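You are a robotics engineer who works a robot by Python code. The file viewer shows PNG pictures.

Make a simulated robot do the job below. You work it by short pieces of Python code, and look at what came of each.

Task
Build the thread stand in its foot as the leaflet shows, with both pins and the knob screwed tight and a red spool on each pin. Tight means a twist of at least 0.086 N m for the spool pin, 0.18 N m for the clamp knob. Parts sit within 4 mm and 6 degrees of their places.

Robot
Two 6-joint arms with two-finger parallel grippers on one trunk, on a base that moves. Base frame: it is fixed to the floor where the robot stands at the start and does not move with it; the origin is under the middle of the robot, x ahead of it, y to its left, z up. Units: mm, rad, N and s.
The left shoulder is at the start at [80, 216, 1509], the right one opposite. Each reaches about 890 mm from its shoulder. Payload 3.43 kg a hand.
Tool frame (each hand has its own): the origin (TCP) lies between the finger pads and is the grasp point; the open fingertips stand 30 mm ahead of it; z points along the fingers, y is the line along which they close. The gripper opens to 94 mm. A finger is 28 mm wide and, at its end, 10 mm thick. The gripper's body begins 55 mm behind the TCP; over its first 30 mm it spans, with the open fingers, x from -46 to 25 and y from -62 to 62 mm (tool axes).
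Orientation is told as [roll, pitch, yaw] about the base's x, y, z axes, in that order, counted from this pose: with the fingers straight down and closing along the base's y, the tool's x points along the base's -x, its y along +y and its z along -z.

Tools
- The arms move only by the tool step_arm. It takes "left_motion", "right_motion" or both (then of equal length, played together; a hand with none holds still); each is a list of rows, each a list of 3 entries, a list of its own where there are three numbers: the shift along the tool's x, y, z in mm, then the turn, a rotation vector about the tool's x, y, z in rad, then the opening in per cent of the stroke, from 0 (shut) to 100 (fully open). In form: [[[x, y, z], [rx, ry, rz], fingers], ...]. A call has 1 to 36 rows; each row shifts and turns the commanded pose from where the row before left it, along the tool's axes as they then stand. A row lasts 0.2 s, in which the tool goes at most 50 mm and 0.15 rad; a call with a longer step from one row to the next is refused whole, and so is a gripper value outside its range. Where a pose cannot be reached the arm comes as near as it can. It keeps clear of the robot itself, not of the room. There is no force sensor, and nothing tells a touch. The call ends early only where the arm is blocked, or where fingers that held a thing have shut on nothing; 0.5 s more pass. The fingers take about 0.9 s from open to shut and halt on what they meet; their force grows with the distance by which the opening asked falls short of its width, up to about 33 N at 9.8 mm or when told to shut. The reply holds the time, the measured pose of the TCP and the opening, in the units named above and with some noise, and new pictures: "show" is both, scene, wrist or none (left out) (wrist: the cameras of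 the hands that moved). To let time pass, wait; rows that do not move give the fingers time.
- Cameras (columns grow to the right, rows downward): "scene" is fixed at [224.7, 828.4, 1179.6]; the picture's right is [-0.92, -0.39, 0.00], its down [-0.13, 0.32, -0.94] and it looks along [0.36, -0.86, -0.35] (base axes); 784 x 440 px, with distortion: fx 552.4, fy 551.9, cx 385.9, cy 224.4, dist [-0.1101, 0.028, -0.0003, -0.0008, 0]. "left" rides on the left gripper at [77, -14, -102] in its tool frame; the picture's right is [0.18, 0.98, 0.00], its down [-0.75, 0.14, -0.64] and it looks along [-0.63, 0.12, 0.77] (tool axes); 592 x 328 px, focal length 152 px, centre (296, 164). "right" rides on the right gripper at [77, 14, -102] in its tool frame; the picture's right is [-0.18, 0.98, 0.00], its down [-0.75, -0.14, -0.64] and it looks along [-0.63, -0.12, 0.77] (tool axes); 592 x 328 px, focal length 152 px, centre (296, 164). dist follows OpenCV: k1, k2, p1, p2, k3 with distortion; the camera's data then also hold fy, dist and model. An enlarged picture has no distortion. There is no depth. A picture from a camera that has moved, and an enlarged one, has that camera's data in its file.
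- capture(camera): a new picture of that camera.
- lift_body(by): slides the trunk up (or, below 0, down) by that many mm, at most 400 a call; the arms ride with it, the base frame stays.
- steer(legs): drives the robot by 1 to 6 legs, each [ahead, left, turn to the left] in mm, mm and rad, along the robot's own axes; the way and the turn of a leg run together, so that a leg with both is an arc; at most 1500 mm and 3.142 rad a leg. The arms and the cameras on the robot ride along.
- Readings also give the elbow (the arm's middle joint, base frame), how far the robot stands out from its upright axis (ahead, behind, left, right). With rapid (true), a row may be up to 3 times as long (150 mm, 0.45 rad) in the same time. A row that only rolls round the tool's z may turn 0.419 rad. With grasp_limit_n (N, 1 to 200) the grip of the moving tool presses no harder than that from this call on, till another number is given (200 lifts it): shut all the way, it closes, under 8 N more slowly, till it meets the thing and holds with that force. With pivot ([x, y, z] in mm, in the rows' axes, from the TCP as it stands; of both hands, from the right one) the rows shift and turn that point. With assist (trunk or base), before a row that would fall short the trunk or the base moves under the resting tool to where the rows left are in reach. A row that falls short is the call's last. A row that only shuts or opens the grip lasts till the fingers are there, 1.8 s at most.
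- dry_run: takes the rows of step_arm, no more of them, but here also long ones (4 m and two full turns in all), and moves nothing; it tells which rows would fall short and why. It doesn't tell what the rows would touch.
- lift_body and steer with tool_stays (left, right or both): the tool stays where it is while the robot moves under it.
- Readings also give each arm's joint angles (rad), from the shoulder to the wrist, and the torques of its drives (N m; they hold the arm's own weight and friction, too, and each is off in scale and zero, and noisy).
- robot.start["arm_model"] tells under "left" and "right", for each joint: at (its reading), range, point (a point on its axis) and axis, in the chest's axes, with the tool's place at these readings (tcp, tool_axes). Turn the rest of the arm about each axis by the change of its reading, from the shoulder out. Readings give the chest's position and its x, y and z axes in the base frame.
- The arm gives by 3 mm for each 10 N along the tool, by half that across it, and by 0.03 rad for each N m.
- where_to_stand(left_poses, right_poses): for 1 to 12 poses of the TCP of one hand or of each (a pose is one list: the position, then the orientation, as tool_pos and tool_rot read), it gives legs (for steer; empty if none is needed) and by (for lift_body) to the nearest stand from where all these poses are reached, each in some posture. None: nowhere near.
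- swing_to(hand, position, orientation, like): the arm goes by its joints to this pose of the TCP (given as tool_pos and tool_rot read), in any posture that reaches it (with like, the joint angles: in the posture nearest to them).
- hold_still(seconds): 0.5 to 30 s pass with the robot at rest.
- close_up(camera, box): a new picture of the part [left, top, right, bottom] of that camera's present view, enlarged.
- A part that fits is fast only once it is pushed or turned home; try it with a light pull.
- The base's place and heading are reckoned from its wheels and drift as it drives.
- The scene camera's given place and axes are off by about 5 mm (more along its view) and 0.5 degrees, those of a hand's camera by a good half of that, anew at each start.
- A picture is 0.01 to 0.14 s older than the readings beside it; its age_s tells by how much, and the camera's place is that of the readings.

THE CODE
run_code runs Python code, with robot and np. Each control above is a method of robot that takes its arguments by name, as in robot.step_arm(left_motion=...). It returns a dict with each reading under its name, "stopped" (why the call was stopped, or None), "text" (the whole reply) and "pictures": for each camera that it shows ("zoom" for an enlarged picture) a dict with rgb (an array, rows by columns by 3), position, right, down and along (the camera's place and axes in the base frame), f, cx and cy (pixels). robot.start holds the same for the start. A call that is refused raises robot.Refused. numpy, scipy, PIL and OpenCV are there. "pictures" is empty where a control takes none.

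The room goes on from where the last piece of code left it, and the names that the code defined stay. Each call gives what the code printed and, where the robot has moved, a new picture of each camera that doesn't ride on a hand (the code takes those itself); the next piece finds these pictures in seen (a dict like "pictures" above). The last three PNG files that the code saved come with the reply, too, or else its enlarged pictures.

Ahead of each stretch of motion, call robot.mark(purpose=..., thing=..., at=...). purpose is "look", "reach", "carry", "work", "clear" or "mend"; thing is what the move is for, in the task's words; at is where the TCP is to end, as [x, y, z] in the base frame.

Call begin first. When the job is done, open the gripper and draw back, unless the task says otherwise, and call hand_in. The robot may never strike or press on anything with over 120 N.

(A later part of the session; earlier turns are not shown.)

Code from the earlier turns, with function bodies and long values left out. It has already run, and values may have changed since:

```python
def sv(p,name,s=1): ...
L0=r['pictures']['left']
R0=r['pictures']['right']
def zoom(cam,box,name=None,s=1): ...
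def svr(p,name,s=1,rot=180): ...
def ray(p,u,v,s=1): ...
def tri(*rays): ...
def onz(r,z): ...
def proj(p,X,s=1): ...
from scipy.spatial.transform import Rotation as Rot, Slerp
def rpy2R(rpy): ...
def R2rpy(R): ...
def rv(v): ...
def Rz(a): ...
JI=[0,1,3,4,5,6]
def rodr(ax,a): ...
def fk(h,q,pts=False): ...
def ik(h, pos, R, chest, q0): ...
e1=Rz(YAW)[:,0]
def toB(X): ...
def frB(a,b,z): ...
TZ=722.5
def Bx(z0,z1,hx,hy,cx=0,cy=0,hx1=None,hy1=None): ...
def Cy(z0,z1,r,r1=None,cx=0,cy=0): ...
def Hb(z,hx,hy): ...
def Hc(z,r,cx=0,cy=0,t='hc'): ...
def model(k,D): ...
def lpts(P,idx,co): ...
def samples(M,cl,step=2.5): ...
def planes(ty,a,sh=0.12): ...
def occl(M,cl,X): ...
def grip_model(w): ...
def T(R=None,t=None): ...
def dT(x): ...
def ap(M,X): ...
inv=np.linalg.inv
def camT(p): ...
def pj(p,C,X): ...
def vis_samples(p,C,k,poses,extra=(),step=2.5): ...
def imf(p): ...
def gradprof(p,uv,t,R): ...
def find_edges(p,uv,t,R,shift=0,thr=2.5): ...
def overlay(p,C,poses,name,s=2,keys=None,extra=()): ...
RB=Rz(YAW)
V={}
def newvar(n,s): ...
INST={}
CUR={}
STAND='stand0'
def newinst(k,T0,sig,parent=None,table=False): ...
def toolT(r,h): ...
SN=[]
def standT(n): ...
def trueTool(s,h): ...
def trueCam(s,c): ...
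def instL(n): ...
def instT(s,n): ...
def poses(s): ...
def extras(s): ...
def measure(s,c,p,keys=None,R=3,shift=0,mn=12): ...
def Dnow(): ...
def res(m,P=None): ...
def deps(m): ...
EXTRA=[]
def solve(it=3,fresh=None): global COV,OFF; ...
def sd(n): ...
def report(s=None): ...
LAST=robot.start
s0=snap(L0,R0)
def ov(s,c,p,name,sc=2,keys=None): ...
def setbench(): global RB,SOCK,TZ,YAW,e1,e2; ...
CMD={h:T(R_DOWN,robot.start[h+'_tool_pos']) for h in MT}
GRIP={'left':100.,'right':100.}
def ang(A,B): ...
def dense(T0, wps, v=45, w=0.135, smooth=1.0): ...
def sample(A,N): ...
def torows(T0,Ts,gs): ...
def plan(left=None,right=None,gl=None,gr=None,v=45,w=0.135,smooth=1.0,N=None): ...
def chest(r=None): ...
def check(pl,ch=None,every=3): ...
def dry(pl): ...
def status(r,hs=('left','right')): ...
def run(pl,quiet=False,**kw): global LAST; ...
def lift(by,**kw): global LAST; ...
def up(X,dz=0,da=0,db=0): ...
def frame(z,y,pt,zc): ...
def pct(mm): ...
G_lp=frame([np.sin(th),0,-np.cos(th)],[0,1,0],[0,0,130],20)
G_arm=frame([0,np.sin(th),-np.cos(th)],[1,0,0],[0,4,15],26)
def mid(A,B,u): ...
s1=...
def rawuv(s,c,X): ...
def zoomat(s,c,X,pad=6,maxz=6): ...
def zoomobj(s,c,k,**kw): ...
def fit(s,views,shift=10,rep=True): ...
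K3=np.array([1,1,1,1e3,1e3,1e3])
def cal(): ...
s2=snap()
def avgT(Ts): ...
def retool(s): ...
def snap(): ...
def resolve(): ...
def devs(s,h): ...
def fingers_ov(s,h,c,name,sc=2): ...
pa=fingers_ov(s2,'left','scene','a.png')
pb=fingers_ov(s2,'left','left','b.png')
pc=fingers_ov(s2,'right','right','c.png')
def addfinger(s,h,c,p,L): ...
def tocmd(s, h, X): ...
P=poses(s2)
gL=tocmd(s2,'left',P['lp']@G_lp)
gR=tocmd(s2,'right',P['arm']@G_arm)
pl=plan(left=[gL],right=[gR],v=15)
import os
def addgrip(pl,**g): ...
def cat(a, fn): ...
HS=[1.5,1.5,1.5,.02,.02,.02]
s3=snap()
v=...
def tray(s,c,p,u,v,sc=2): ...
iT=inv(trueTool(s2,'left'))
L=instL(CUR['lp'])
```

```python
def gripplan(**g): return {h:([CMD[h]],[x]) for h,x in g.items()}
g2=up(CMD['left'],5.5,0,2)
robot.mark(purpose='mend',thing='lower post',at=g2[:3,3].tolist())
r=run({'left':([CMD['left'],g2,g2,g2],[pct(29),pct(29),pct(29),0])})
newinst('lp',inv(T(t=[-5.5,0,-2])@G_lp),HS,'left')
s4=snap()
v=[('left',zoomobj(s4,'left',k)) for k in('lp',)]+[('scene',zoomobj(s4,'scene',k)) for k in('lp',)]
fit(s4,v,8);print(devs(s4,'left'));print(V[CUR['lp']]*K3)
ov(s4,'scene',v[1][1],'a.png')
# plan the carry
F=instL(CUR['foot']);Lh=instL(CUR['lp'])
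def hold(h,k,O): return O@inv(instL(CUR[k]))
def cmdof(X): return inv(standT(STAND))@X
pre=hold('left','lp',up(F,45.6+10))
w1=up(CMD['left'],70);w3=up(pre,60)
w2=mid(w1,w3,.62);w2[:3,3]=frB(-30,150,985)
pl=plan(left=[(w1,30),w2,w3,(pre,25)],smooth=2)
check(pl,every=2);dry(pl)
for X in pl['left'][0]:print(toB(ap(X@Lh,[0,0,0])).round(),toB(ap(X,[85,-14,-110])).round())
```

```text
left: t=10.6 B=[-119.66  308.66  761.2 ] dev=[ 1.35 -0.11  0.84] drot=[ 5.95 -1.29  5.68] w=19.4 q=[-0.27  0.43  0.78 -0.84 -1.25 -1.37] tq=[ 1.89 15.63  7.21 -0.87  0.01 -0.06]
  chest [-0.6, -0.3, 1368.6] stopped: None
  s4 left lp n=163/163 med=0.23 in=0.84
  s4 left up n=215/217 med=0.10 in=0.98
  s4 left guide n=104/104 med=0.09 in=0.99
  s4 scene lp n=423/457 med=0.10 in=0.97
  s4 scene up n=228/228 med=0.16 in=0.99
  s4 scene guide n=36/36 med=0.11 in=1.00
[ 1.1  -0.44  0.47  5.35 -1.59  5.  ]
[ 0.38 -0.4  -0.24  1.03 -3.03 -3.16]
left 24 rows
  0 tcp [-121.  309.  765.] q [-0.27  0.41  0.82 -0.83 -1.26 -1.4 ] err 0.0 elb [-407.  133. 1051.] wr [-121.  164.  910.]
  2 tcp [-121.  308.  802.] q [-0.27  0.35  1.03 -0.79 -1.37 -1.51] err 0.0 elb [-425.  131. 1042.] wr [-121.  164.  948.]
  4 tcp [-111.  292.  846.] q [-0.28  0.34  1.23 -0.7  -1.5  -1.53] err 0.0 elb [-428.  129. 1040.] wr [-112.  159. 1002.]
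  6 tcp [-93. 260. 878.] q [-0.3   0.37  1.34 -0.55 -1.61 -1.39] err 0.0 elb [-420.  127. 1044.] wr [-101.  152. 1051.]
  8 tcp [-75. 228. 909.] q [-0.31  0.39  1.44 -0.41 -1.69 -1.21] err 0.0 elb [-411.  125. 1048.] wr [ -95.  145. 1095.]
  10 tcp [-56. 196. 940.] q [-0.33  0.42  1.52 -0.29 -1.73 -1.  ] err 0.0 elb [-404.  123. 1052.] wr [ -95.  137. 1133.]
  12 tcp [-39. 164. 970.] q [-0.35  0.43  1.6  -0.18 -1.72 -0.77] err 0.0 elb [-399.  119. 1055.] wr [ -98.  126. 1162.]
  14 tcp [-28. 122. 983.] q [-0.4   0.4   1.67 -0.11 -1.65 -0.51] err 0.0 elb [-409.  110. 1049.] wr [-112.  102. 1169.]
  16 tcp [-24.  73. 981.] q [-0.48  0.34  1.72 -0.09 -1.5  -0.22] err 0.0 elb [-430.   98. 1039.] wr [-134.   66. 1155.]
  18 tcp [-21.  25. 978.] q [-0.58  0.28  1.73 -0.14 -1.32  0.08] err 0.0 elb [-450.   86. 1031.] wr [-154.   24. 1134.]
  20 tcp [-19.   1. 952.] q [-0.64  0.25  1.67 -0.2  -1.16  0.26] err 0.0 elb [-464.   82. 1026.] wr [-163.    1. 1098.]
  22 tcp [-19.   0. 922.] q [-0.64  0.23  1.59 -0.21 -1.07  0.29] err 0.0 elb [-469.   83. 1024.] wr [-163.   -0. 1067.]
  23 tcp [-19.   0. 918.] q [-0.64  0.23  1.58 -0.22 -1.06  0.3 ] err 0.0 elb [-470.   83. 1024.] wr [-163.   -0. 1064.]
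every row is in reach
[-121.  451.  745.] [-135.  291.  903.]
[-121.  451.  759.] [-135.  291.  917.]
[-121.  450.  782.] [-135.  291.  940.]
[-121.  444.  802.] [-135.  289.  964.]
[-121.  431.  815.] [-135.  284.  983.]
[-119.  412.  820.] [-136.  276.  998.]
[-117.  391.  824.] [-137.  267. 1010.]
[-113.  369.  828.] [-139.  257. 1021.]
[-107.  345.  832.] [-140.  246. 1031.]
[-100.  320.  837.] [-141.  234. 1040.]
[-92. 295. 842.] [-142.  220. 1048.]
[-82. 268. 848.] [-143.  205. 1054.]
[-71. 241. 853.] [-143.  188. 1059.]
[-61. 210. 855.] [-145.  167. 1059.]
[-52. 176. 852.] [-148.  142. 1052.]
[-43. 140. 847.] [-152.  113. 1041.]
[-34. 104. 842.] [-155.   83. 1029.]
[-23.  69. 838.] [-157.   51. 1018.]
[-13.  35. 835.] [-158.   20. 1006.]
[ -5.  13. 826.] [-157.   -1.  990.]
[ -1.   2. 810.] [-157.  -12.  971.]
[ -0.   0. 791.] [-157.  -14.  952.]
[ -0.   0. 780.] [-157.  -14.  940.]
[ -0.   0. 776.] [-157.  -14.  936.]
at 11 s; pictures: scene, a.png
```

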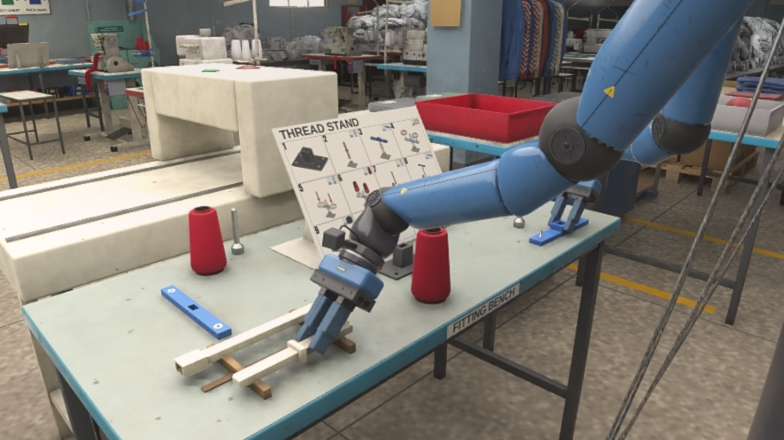

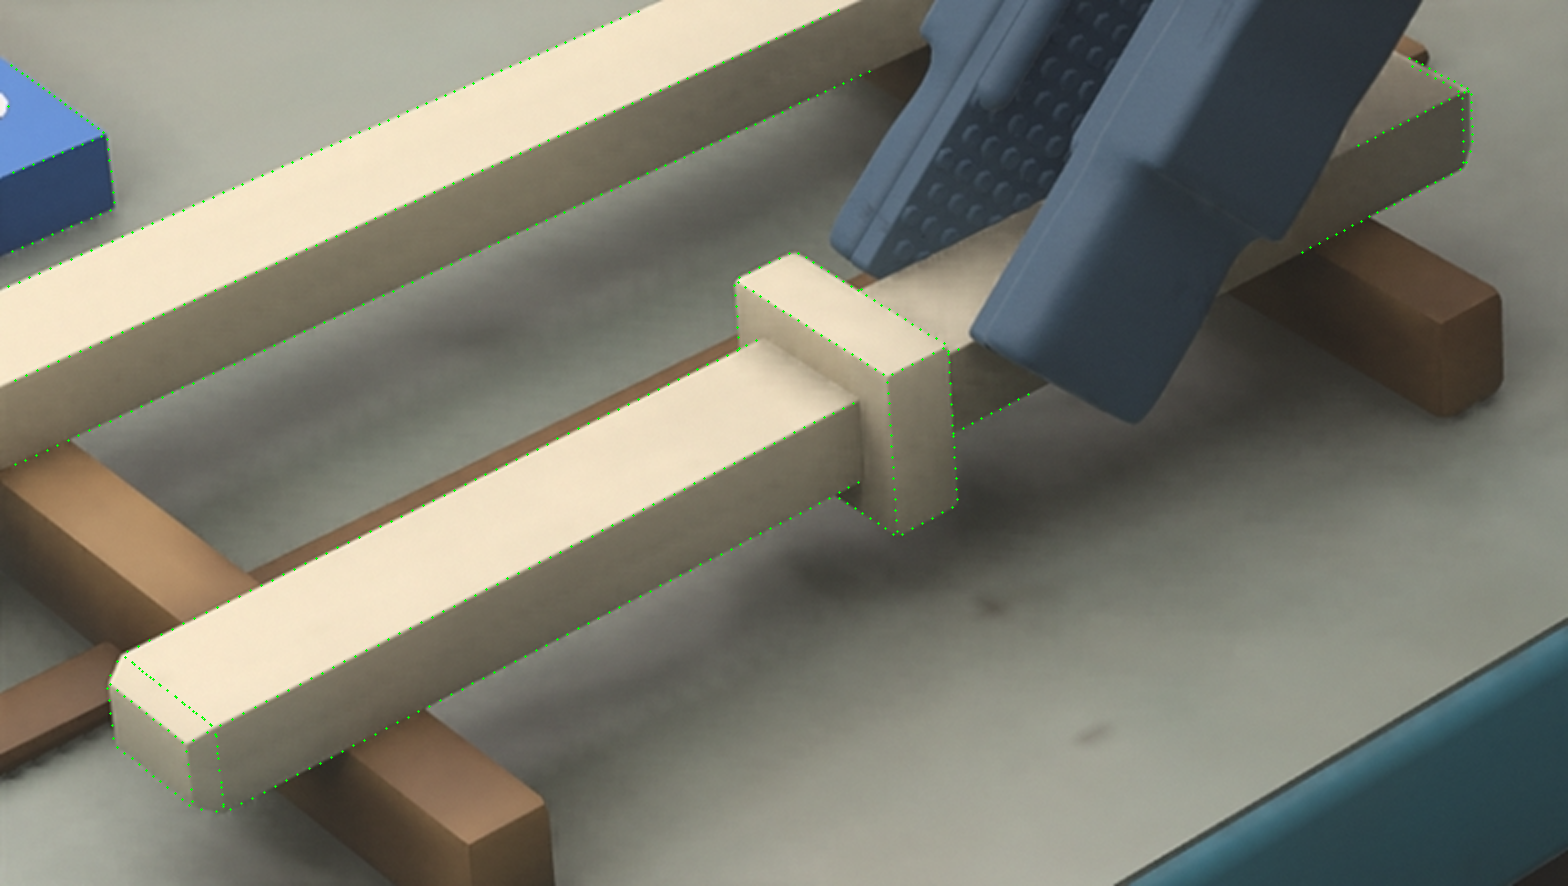

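```python
robot.mark(purpose='carry',thing='lower post',at=pre[:3,3].tolist())
r=run(pl)
def reinst(k,sig=HS):
    n=CUR[k];return newinst(k,instL(n),sig,INST[n]['parent'])
def rel(A,B):
    d=inv(A)@B;return np.r_[d[:3,3],1e3*Rot.from_matrix(d[:3,:3]).as_rotvec()]
reinst('lp',[3,2,3,.03,.05,.03])
s5=snap();F=instL(CUR['foot'])
v=[('left',zoomobj(s5,'left','lp')),('left',zoomat(s5,'left',ap(F,[[0,0,45],[0,0,80]]))),('scene',zoomobj(s5,'scene',['lp','foot'])),('scene',zoomat(s5,'scene',ap(F,[[0,0,10],[0,0,100]]))),('right',zoomobj(s5,'right',['lp','foot']))]
fit(s5,v,8);print(devs(s5,'left'));print(V[CUR['lp']]*K3)
P=poses(s5);print(rel(P['foot'],P['lp']))
ov(s5,'left',v[1][1],'a.png');ov(s5,'scene',v[2][1],'b.png');ov(s5,'scene',v[3][1],'c.png')
```

```text
left: t=15.7 B=[-16.72  -0.6  919.5 ] dev=[ 2.15 -0.82  1.35] drot=[ 0.6   1.36 -1.87] w=18.9 q=[-0.64  0.23  1.58 -0.22 -1.06  0.29] tq=[ 1.93 14.86 10.22 -0.31  1.01 -0.2 ]
  chest [-0.3, -0.3, 1368.5] stopped: None
  s5 left foot n=34/35 med=0.09 in=1.00
  s5 left lp n=162/163 med=0.24 in=0.78
  s5 left guide n=114/114 med=0.18 in=0.94
  s5 left spool2 n=273/317 med=0.42 in=0.88
  s5 left foot n=135/142 med=0.10 in=0.99
  s5 left lp n=125/132 med=0.28 in=0.88
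  s5 scene foot n=210/211 med=0.14 in=0.99
  s5 scene lp n=224/225 med=0.22 in=0.93
  s5 scene dish1 n=214/215 med=0.23 in=0.83
  s5 scene dish2 n=198/243 med=0.38 in=0.78
  s5 scene pinR n=171/171 med=0.30 in=0.92
  s5 scene knob n=99/103 med=0.21 in=0.91
  s5 scene spool1 n=169/206 med=0.22 in=0.96
  s5 scene foot n=294/295 med=0.17 in=0.90
  s5 scene lp n=151/151 med=0.14 in=0.99
  s5 scene spool1 n=258/329 med=0.26 in=0.95
[ 2.   -1.25  0.53  1.74  0.67 -0.48]
[ 0.07 -0.05  0.13  2.06  2.64  1.27]
[ 1.93 -0.95 56.08  1.18  3.32 -3.19]
at 16 s; pictures: scene, a.png, b.png, c.png
```

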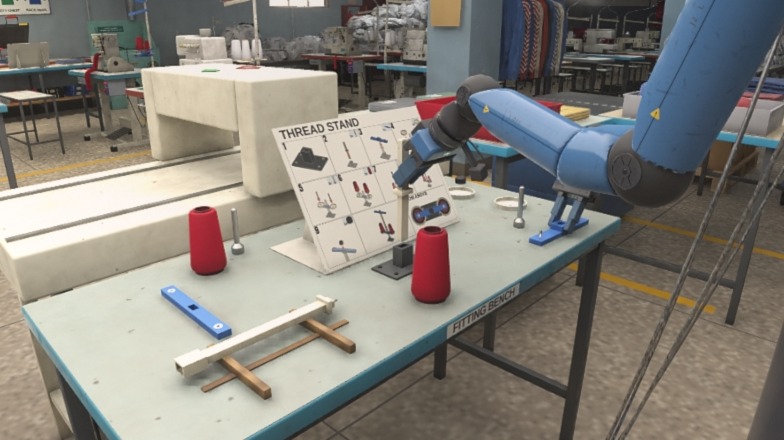

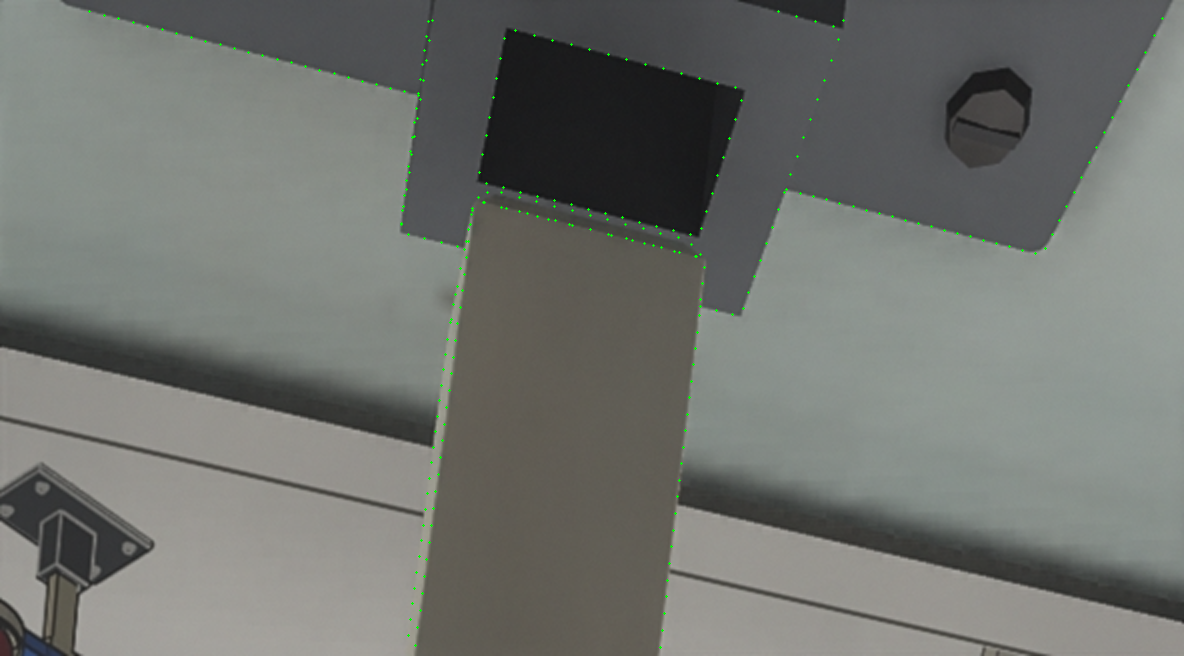

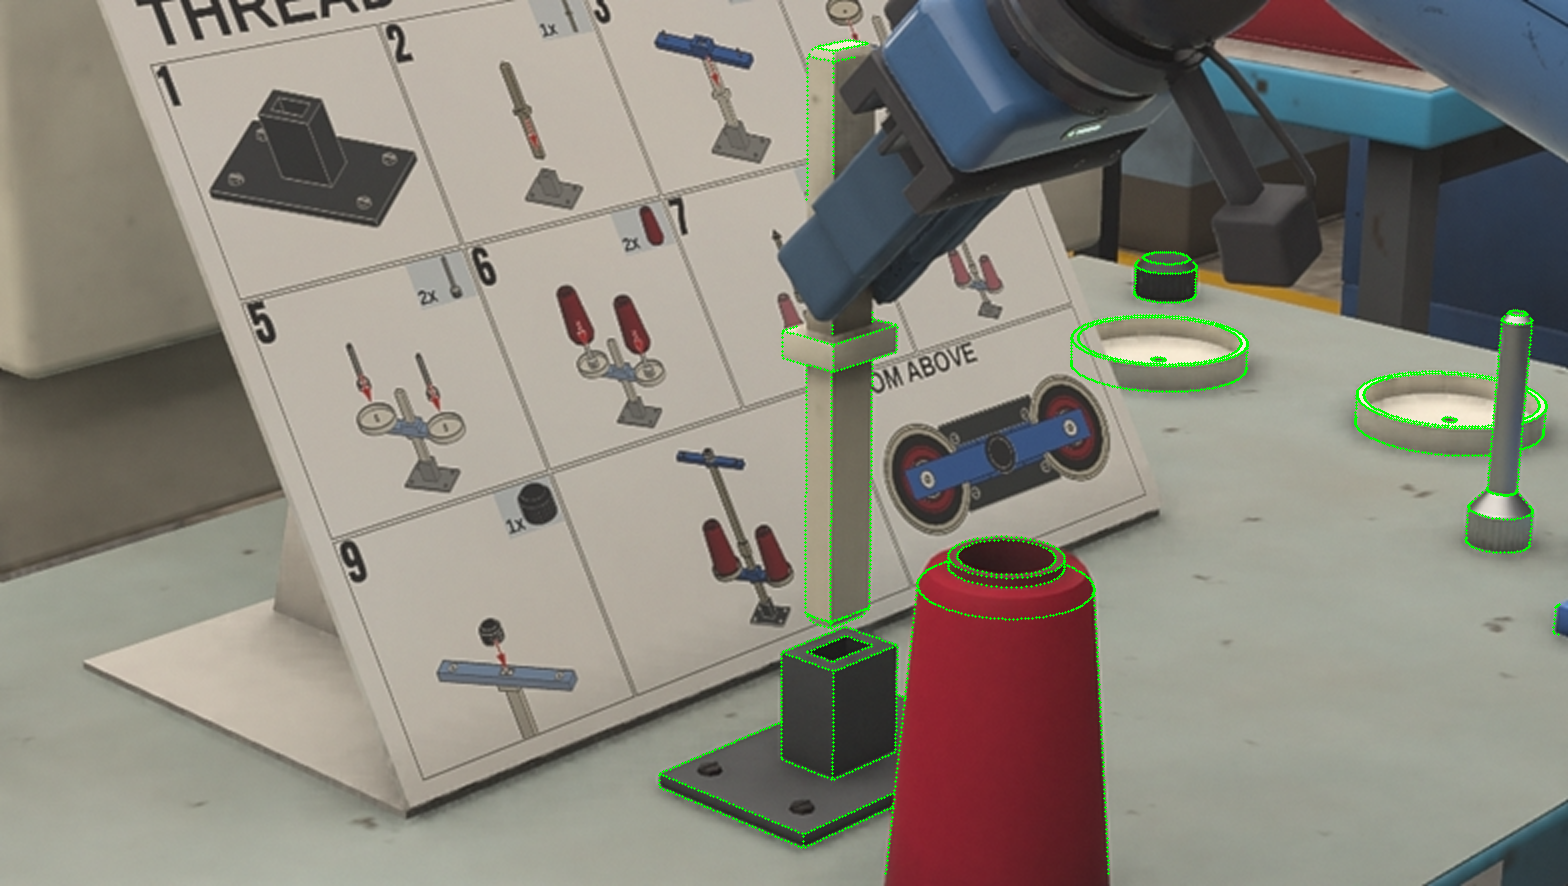

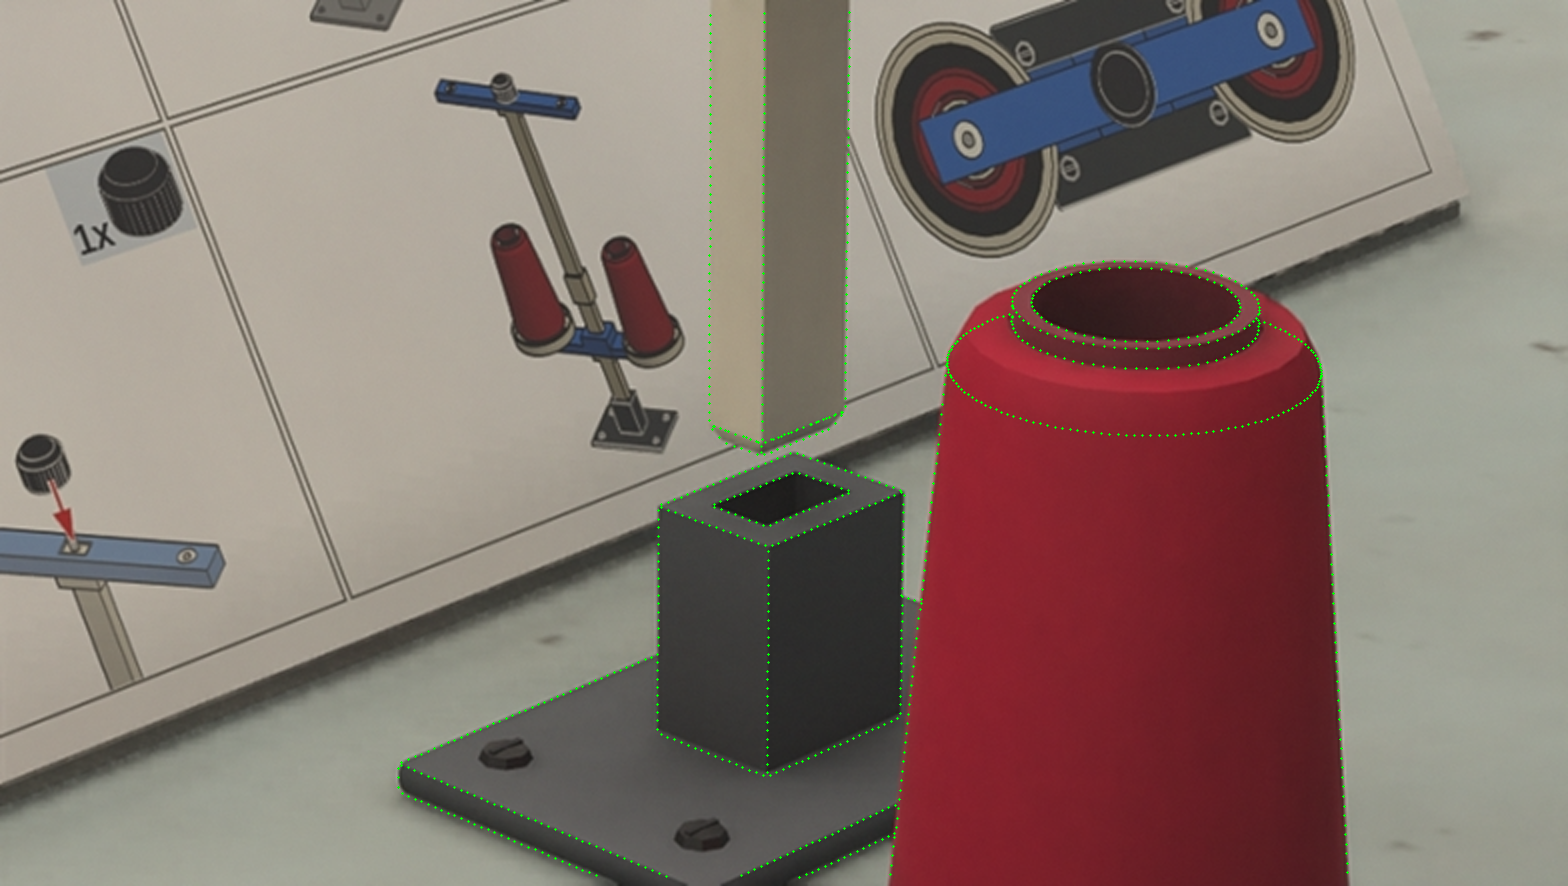

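```python
def jac(h,q):
    p0,R0_=fk(h,q);J=[]
    for i in JI:
        q2=np.array(q,float);q2[i]+=1e-5;p,R=fk(h,q2);J.append(np.r_[(p-p0)/1e-2,Rot.from_matrix(R@R0_.T).as_rotvec()/1e-5])
    return np.array(J).T
def force(h,r,r0):
    dt=(np.array(r[h+'_joint torques'])-np.array(r0[h+'_joint torques']))[JI]
    w=np.linalg.solve(jac(h,r[h+'_joint angles']).T,dt);C=RB.T@Rz(chest(r)[3]);return np.r_[C@w[:3],C@w[3:]]
def goal(s,h,k,O): return tocmd(s,h,O@inv(instL(CUR[k])))
F=instL(CUR['foot'])
a=goal(s5,'left','lp',up(F,50));b=goal(s5,'left','lp',up(F,33))
robot.mark(purpose='carry',thing='lower post',at=b[:3,3].tolist())
r=run(plan(left=[a,b],v=5))
reinst('lp',[3,2,3,.03,.05,.03]);s6=snap()
v=[('left',zoomat(s6,'left',ap(F,[[0,0,45],[0,0,130]])),['lp','foot']),('scene',zoomobj(s6,'scene',['lp','foot']),['lp','foot']),('scene',zoomat(s6,'scene',ap(F,[[0,0,30],[0,0,140]])),['lp','foot'])]
fit(s6,v,8);print(devs(s6,'left'));print(V[CUR['lp']]*K3)
P=poses(s6);print(rel(P['foot'],P['lp']),force('left',r,s5['r']))
ov(s6,'left',v[0][1],'a.png');ov(s6,'scene',v[2][1],'b.png')
```

```text
left: t=17.4 B=[-20.59   0.79 895.5 ] dev=[ 0.68 -0.49  0.5 ] drot=[-3.89 -2.33  3.27] w=18.9 q=[-0.64  0.22  1.52 -0.23 -0.99  0.33] tq=[ 2.07 14.98  9.93 -0.39  1.1  -0.06]
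  chest [-0.3, -0.3, 1368.5] stopped: None
  s6 left lp n=142/148 med=0.20 in=0.83
  s6 left foot n=42/45 med=0.10 in=1.00
  s6 scene lp n=195/196 med=0.13 in=0.97
  s6 scene foot n=191/191 med=0.11 in=0.98
  s6 scene lp n=196/199 med=0.12 in=0.98
  s6 scene foot n=123/124 med=0.18 in=0.99
[ 1.34 -0.97  0.5  -3.72 -1.12  4.08]
[-0.19  0.12  0.22 -6.23 -0.75 -5.92]
[-0.14 -0.32 33.08 -5.24 -2.54 12.93] [ 1.5  -0.57 -1.25  0.09 -0.11  0.29]
at 17 s; pictures: scene, a.png, b.png
```

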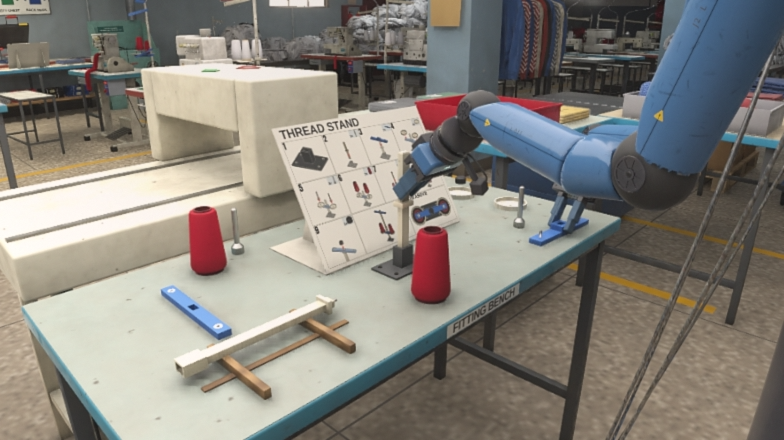

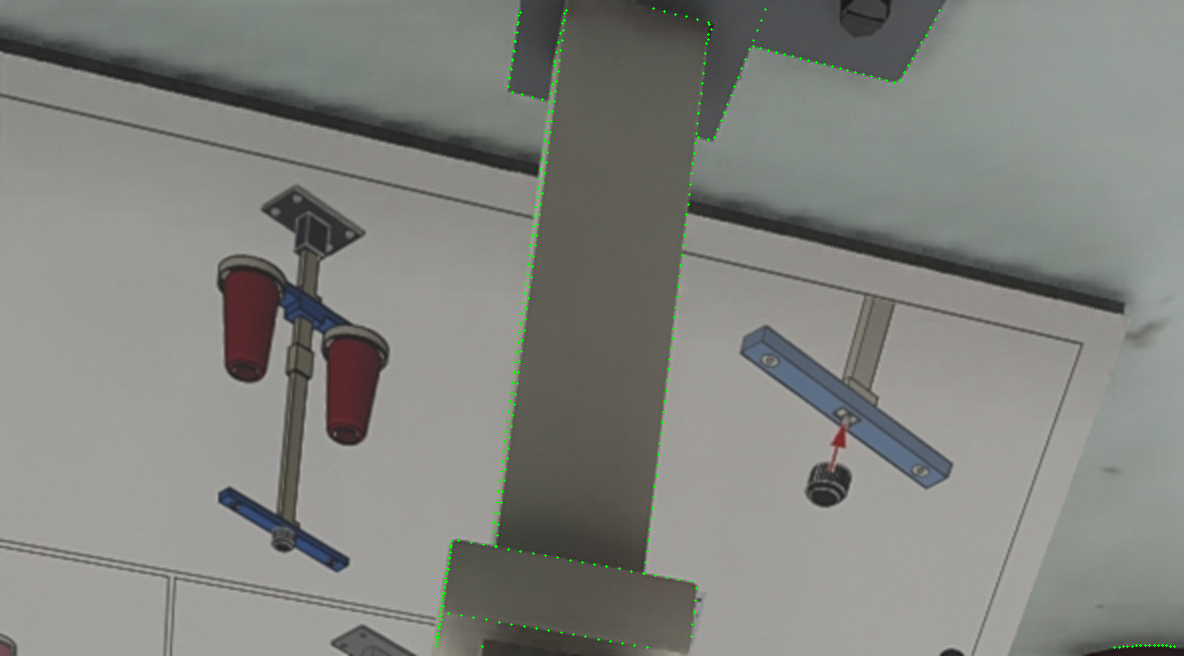

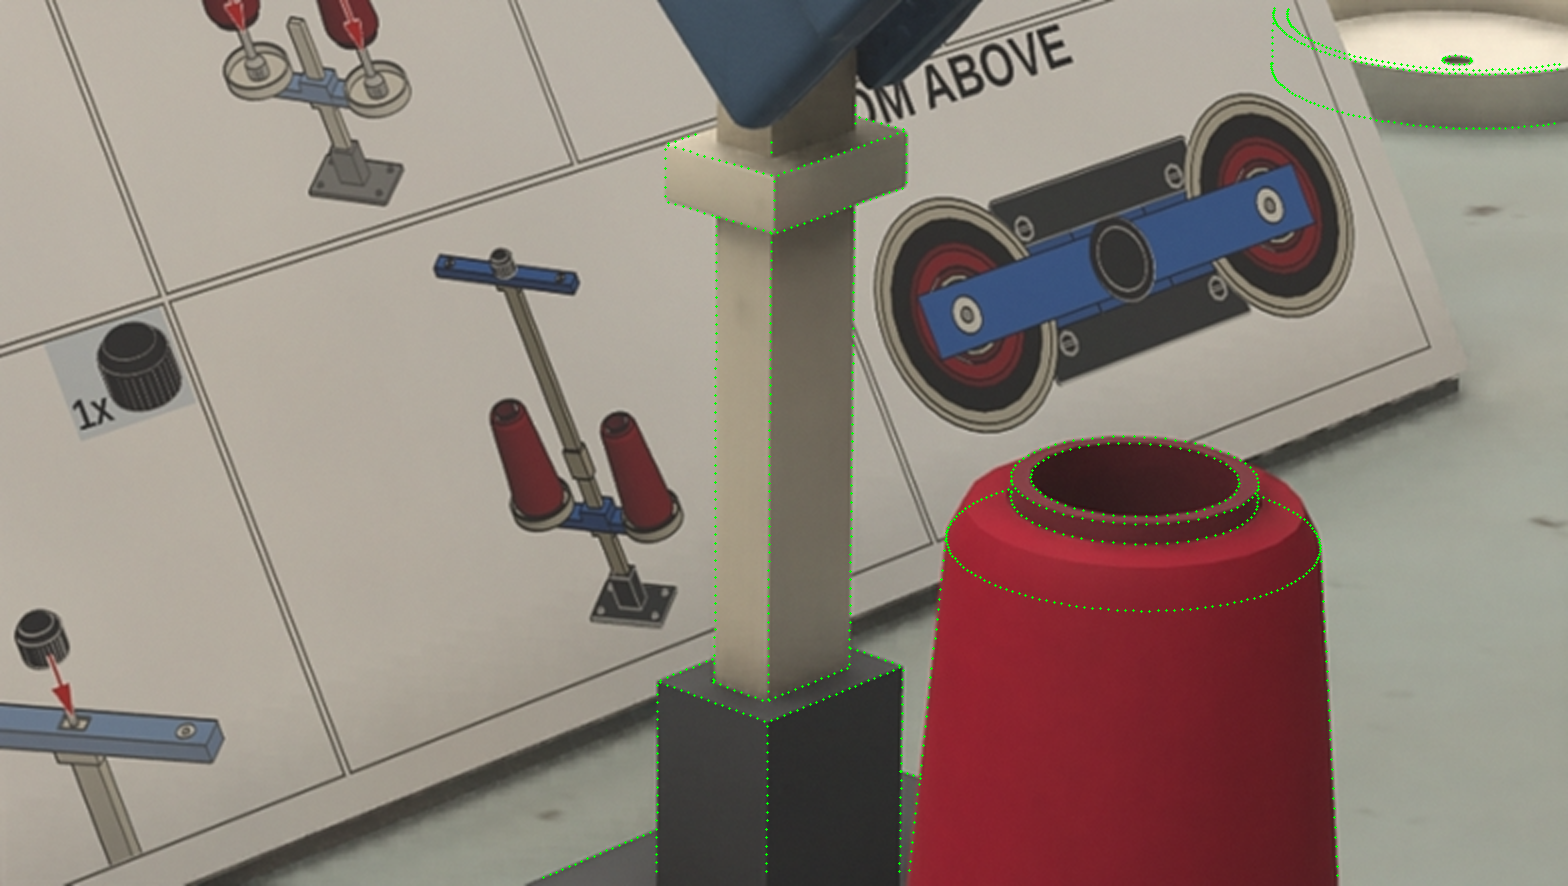

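```python
def look_lp(show=True):
    reinst('lp',[3,2,3,.03,.05,.03]);s=snap();F=instL(CUR['foot'])
    v=[('left',zoomat(s,'left',ap(F,[[0,0,45],[0,0,130]])),['lp','foot']),('scene',zoomobj(s,'scene',['lp','foot']),['lp','foot']),('scene',zoomat(s,'scene',ap(F,[[0,0,20],[0,0,130]])),['lp','foot'])]
    fit(s,v,10,False);P=poses(s)
    print('dev',devs(s,'left'),'slip',V[CUR['lp']]*K3);print('rel',rel(P['foot'],P['lp']),'F',force('left',LAST,s6['r']))
    if show:ov(s,'scene',v[2][1],'b.png',1)
    return s
b=goal(s6,'left','lp',up(F,3))
robot.mark(purpose='work',thing='lower post',at=b[:3,3].tolist())
r=run(plan(left=[b],v=7));s7=look_lp()
```

```text
left: t=18.9 B=[-20.17  -0.55 868.2 ] dev=[ 0.62 -1.62  3.14] drot=[-1.43 -5.91  0.19] w=18.9 q=[-0.64  0.22  1.44 -0.24 -0.9   0.33] tq=[ 1.6  13.04  7.45  0.03  0.6  -0.17]
  chest [-1.1, -0.1, 1368.6] stopped: None
dev [ 0.96 -1.55  2.77 -1.13 -6.35  0.66] slip [ 0.11  0.08 -0.16 -0.04  1.22  0.87]
rel [ 0.11 -0.14  5.51  3.26 -4.02 -4.3 ] F [ 3.36 -1.13 -6.01 -0.06  0.29 -0.22]
at 19 s; pictures: scene, b.png
```

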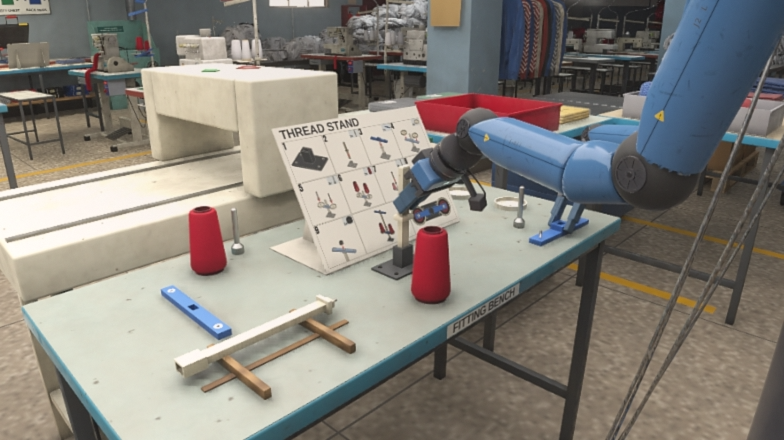

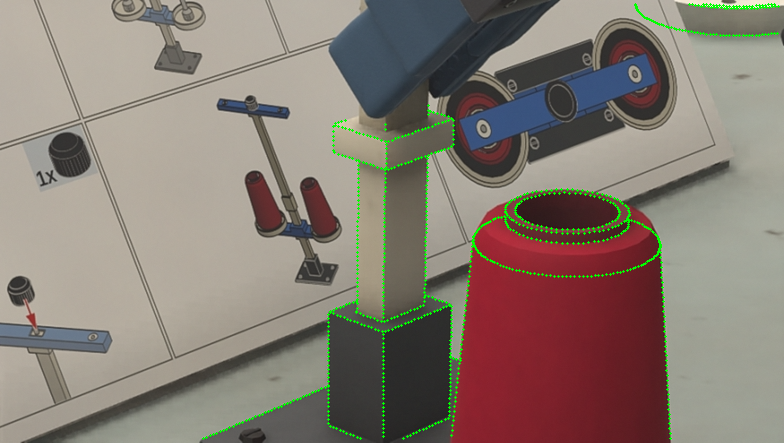

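```python
neutral=up(CMD['left'],2.4)
b=up(neutral,-8,1.5,0.3)
robot.mark(purpose='work',thing='lower post',at=b[:3,3].tolist())
r=run(plan(left=[b],v=3));s8=look_lp(False)
b=up(neutral,2.0,-0.5,0.3)
robot.mark(purpose='work',thing='lower post',at=b[:3,3].tolist())
r=run(plan(left=[b],v=5));s9=look_lp()
```

```text
left: t=20.2 B=[-17.4   -0.22 867.4 ] dev=[ 1.89 -1.59  7.94] drot=[-5.   -8.86 -0.35] w=18.9 q=[-0.64  0.22  1.43 -0.23 -0.89  0.33] tq=[ 1.92  8.56  4.23  0.02 -0.53 -0.12]
  chest [-2.1, -0.3, 1368.4] stopped: None
dev [ 1.04 -1.68  7.91 -4.09 -8.22  0.2 ] slip [ 0.95  0.18 -1.43 -0.74  8.4   2.01]
rel [ 0.21 -0.14  5.46  2.32  2.49 -5.69] F [  2.01  -0.77 -12.66   0.14   0.18   0.05]
left: t=21.4 B=[-19.3    1.62 868.8 ] dev=[ 1.99  0.24 -0.66] drot=[-5.65 -5.85  1.95] w=18.9 q=[-0.64  0.21  1.45 -0.23 -0.9   0.32] tq=[ 1.46 13.04  9.46 -0.47  0.42 -0.14]
  chest [0.5, 0.0, 1369.3] stopped: None
dev [ 2.01 -0.88 -0.61 -6.17 -7.02  1.14] slip [-0.24  0.02  0.68 -0.46  0.85 -0.97]
rel [-0.34  0.37  6.69 -0.12  4.54 -3.79] F [-4.77 -0.47  0.75  0.31  0.05  0.2 ]
at 21 s; pictures: scene, b.png
```

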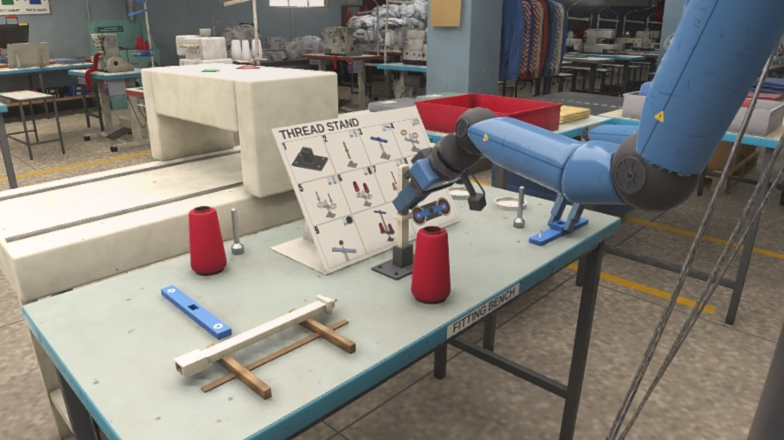

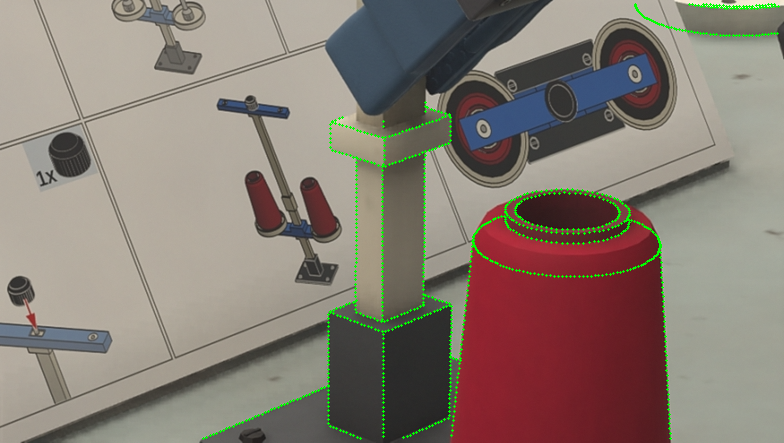

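```python
b=up(neutral,-16,3.0,0.3)
robot.mark(purpose='work',thing='lower post',at=b[:3,3].tolist())
r=run(plan(left=[b],v=4));s10=look_lp()
```

```text
left: t=23.0 B=[-17.05  -0.3  867.7 ] dev=[ 0.74 -1.67 16.24] drot=[ -0.29 -22.93   3.61] w=19.1 q=[-0.64  0.23  1.41 -0.25 -0.86  0.34] tq=[ 2.39  1.7  -1.83  0.64 -2.1  -0.1 ]
  chest [-3.6, 0.2, 1369.1] stopped: None
dev [  0.67  -1.98  15.35  -0.85 -24.03   3.01] slip [ 2.87  0.37 -3.75 -6.55 33.78 -1.81]
rel [-0.47  0.43  5.45  8.75 21.27  4.08] F [  4.77  -0.07 -26.62  -0.12   0.22  -0.18]
at 23 s; pictures: scene, b.png
```

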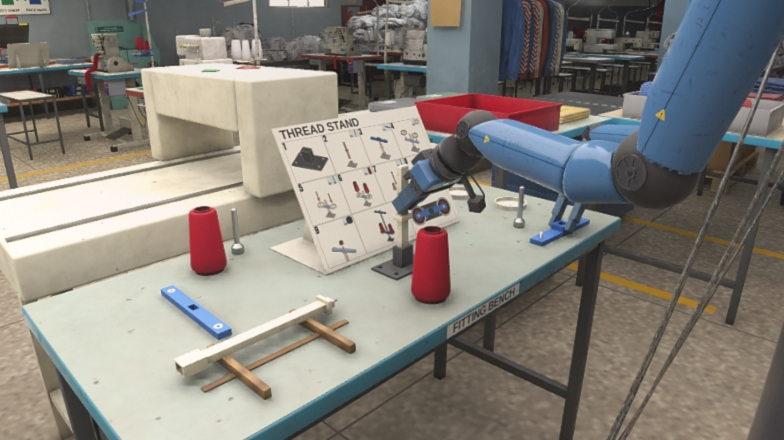

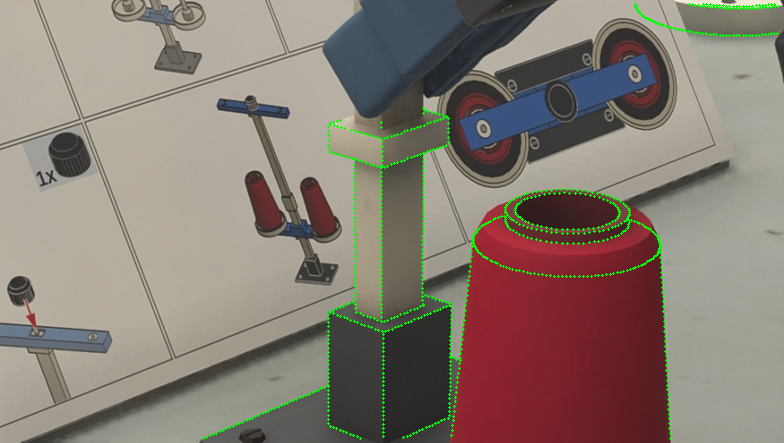

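```python
b=up(neutral,2.0,-1.0,0.5)
robot.mark(purpose='work',thing='lower post',at=b[:3,3].tolist())
r=run(plan(left=[b],v=6));s11=look_lp()
```

```text
left: t=24.4 B=[-19.68   0.39 869.6 ] dev=[ 2.11 -1.18  0.14] drot=[-3.57 -7.88  2.07] w=18.6 q=[-0.64  0.21  1.45 -0.23 -0.9   0.33] tq=[ 1.9  12.72  9.55 -0.27  0.52 -0.12]
  chest [1.6, -0.2, 1368.3] stopped: None
dev [ 2.25 -1.39 -0.6  -3.41 -8.62  1.91] slip [ -3.16  -0.32   3.28   3.17 -34.4    0.01]
rel [-0.5   0.47  7.22  3.65  2.31  0.48] F [-5.58  1.2   0.84 -0.13 -0.07 -0.21]
at 24 s; pictures: scene, b.png
```

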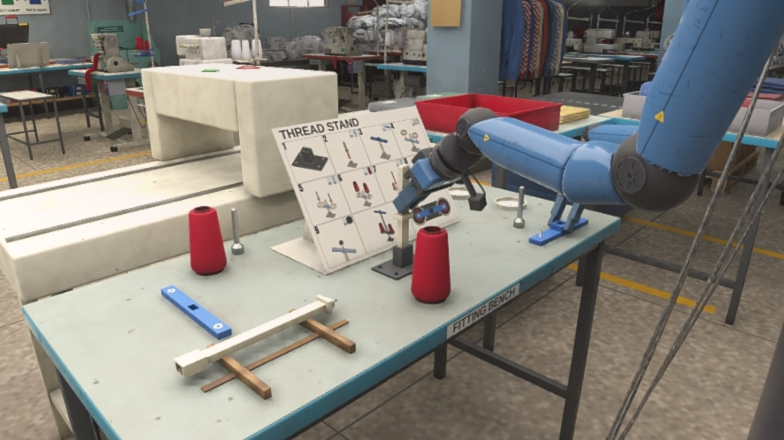

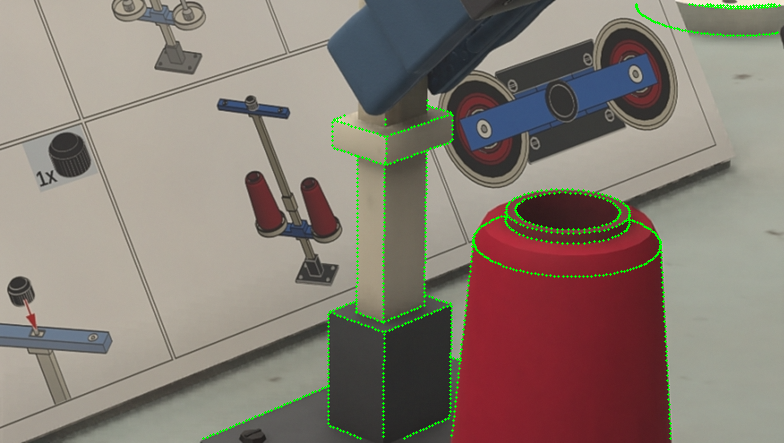

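```python
b=up(neutral,-1.0,-1.5,0.7)
robot.mark(purpose='carry',thing='lower post',at=b[:3,3].tolist())
r=run(addgrip(plan(left=[b],v=3),left=pct(50)))
s12=snap()
SF=zoom('scene',[0,0,784,440],'a.png',2);sv(s12['pic']['left'],'b.png',2)
```

```text
left: t=25.7 B=[-21.21   1.83 865.9 ] dev=[ 1.08  0.06 -0.56] drot=[-3.47 -0.88 -0.92] w=50.2 q=[-0.64  0.21  1.44 -0.23 -0.9   0.33] tq=[ 1.94 14.43  9.29 -0.23  0.9  -0.17]
  chest [-0.7, 0.4, 1368.7] stopped: None
at 26 s; pictures: scene, a.png, b.png
```

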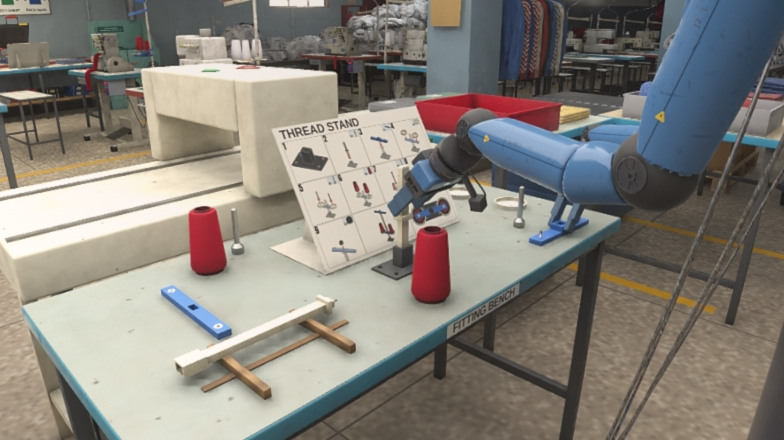

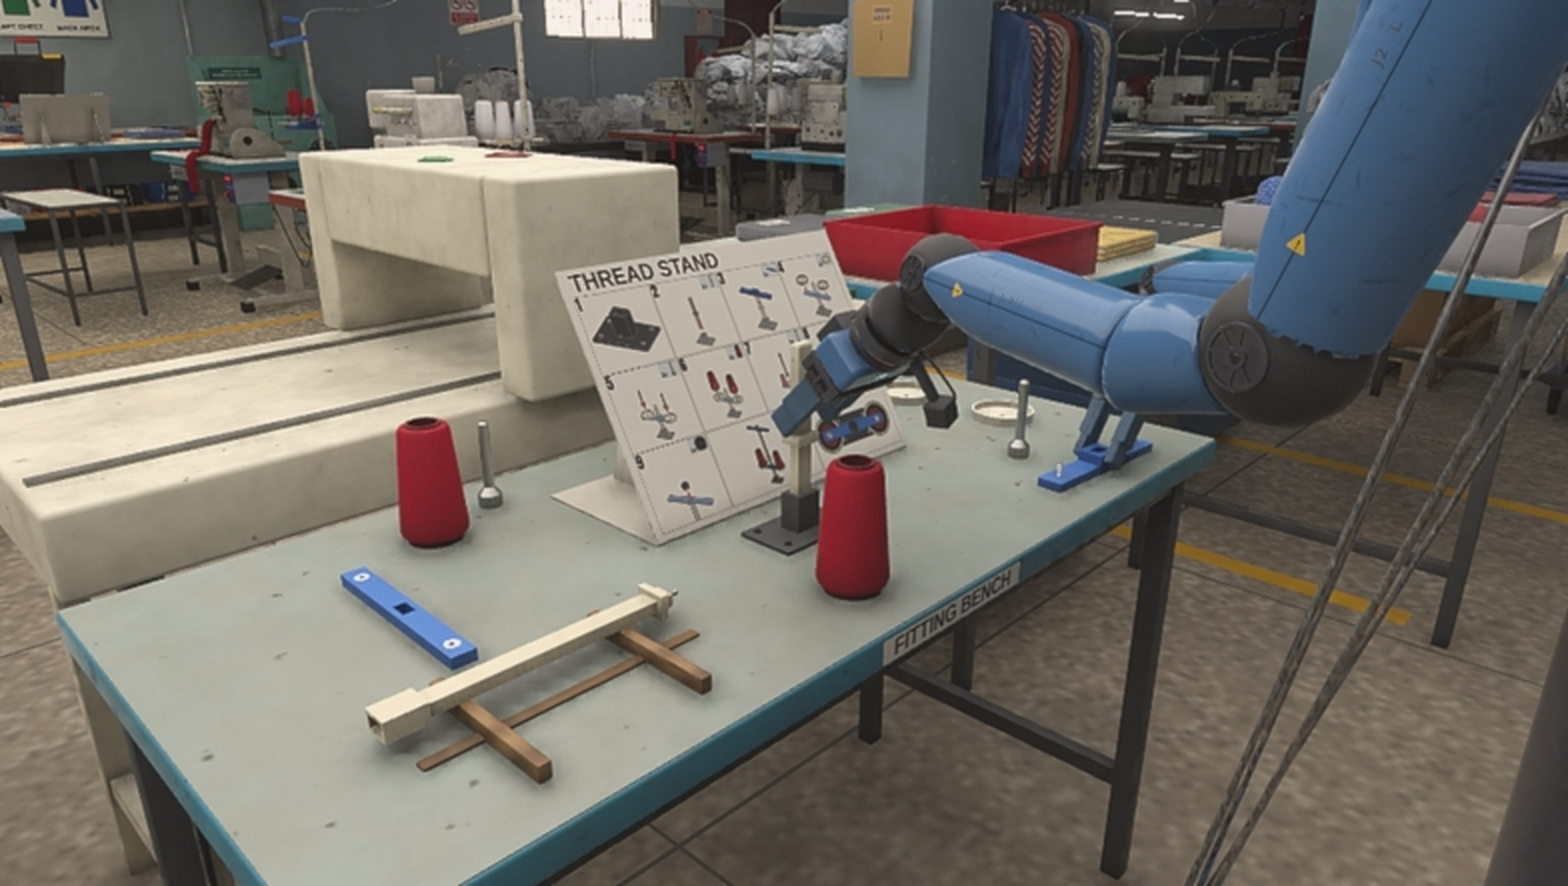

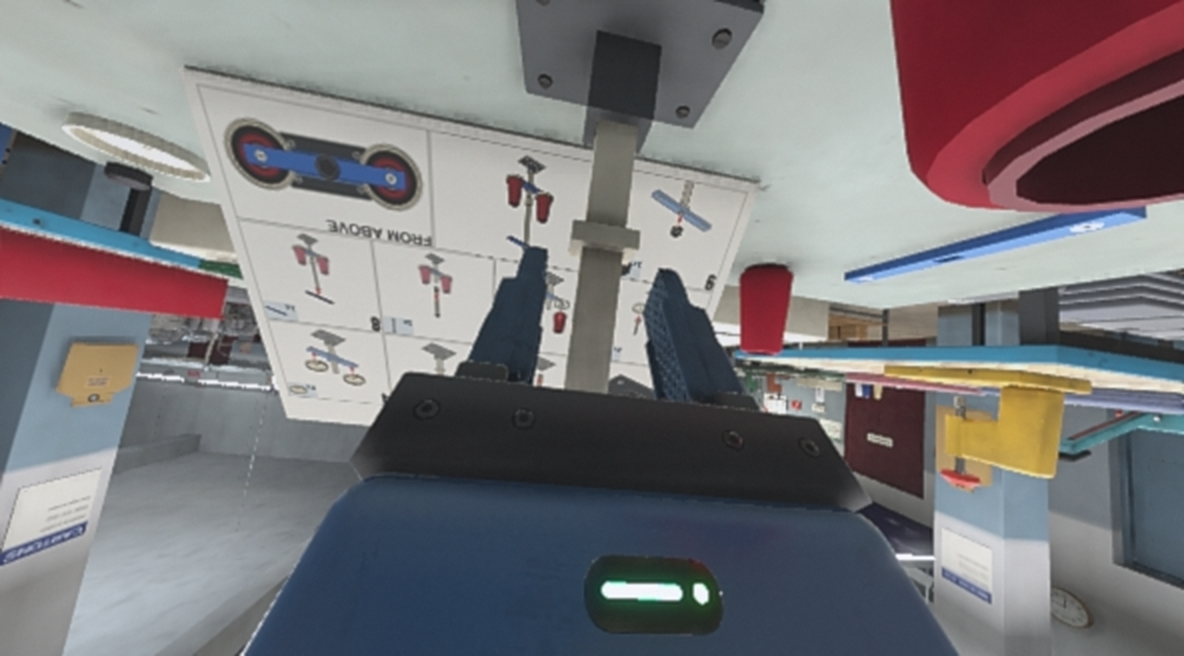

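```python
pl_=s12['pic']['left']
for k,o in {'topR':[(s12,'scene',SF,824,228),(s12,'left',pl_,286,419)],'topL':[(s12,'scene',SF,555,271),(s0,'right',R0,1088,523)],
 'botR':[(s12,'scene',SF,903,447),(s12,'left',pl_,185,67),(s0,'right',R0,786,286)],'botL':[(s12,'scene',SF,659,544),(s12,'left',pl_,760,183)],
 'backR':[(s1,'right',s1['pic']['right'],1004,106)],'backL':[(s12,'scene',SF,552,497)]}.items():
    if len(o)>1:X,e=tri(*[tray(*a) for a in o]);print(k,toB(X),e)
    else:print(k,toB(onz(tray(*o[0]),TZ)))
# machine head
for uv in[(520,181),(678,168),(530,402)]:
    o,d=tray(s12,'scene',SF,*uv)
    print(uv,[toB(o+d*(a-toB(o)[0])/(d@e1)).round() for a in(370,400,450,500)])
for uv in[(190,447),(36,594),(280,593)]:
    o,d=tray(s0,'left',L0,*uv)
    print(uv,[toB(o+d*(a-toB(o)[0])/(d@e1)).round() for a in(370,400,450,500)])
print(tri(tray(s0,'left',L0,36,594),tray(s12,'scene',SF,678,168)))
# arm outline
ch=chest();P=fk('left',LAST['left_joint angles'],True)[2]+ch[:3]
print(pj(SF,trueCam(s12,'scene'),P)[0]*2,SF['f']*2/pj(SF,trueCam(s12,'scene'),P)[1])
```

```text
topR [ 228.39 -290.66  986.36] [0.47 0.47]
topL [226.26 131.01 983.28] [2.34 2.34]
botR [  79.75 -286.03  720.06] [1.66 1.83 0.27]
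botL [ 75.18 131.48 723.84] [0.66 0.66]
backR [ 269.64 -286.81  720.36]
backL [267.22 130.85 720.36]
(520, 181) [array([ 370.,   73., 1062.]), array([ 400.,   54., 1059.]), array([ 450.,   22., 1053.]), array([ 500.,  -10., 1048.])]
(678, 168) [array([ 370., -164., 1062.]), array([ 400., -190., 1058.]), array([ 450., -233., 1053.]), array([ 500., -276., 1047.])]
(530, 402) [array([370.,  85., 802.]), array([400.,  66., 791.]), array([450.,  35., 773.]), array([500.,   4., 755.])]
(190, 447) [array([ 370., -186.,  937.]), array([ 400., -198.,  927.]), array([ 450., -219.,  910.]), array([ 500., -240.,  892.])]
(36, 594) [array([ 370., -184., 1061.]), array([ 400., -197., 1058.]), array([ 450., -217., 1053.]), array([ 500., -238., 1048.])]
(280, 593) [array([ 370.,  -31., 1048.]), array([ 400.,  -34., 1045.]), array([ 450.,  -39., 1038.]), array([ 500.,  -44., 1032.])]
(array([ 893.68, -444.13, 1056.66]), array([0.09, 0.09]))
[[1782.82 -785.64]
 [1695.99 -439.2 ]
 [1560.7  -127.76]
 [1287.95  346.8 ]
 [1143.27  354.21]
 [ 944.6   278.41]
 [ 896.56  325.81]] [2.75 2.51 2.21 1.66 1.44 1.17 1.1 ]
at 26 s; pictures: none, as the robot has not moved
```

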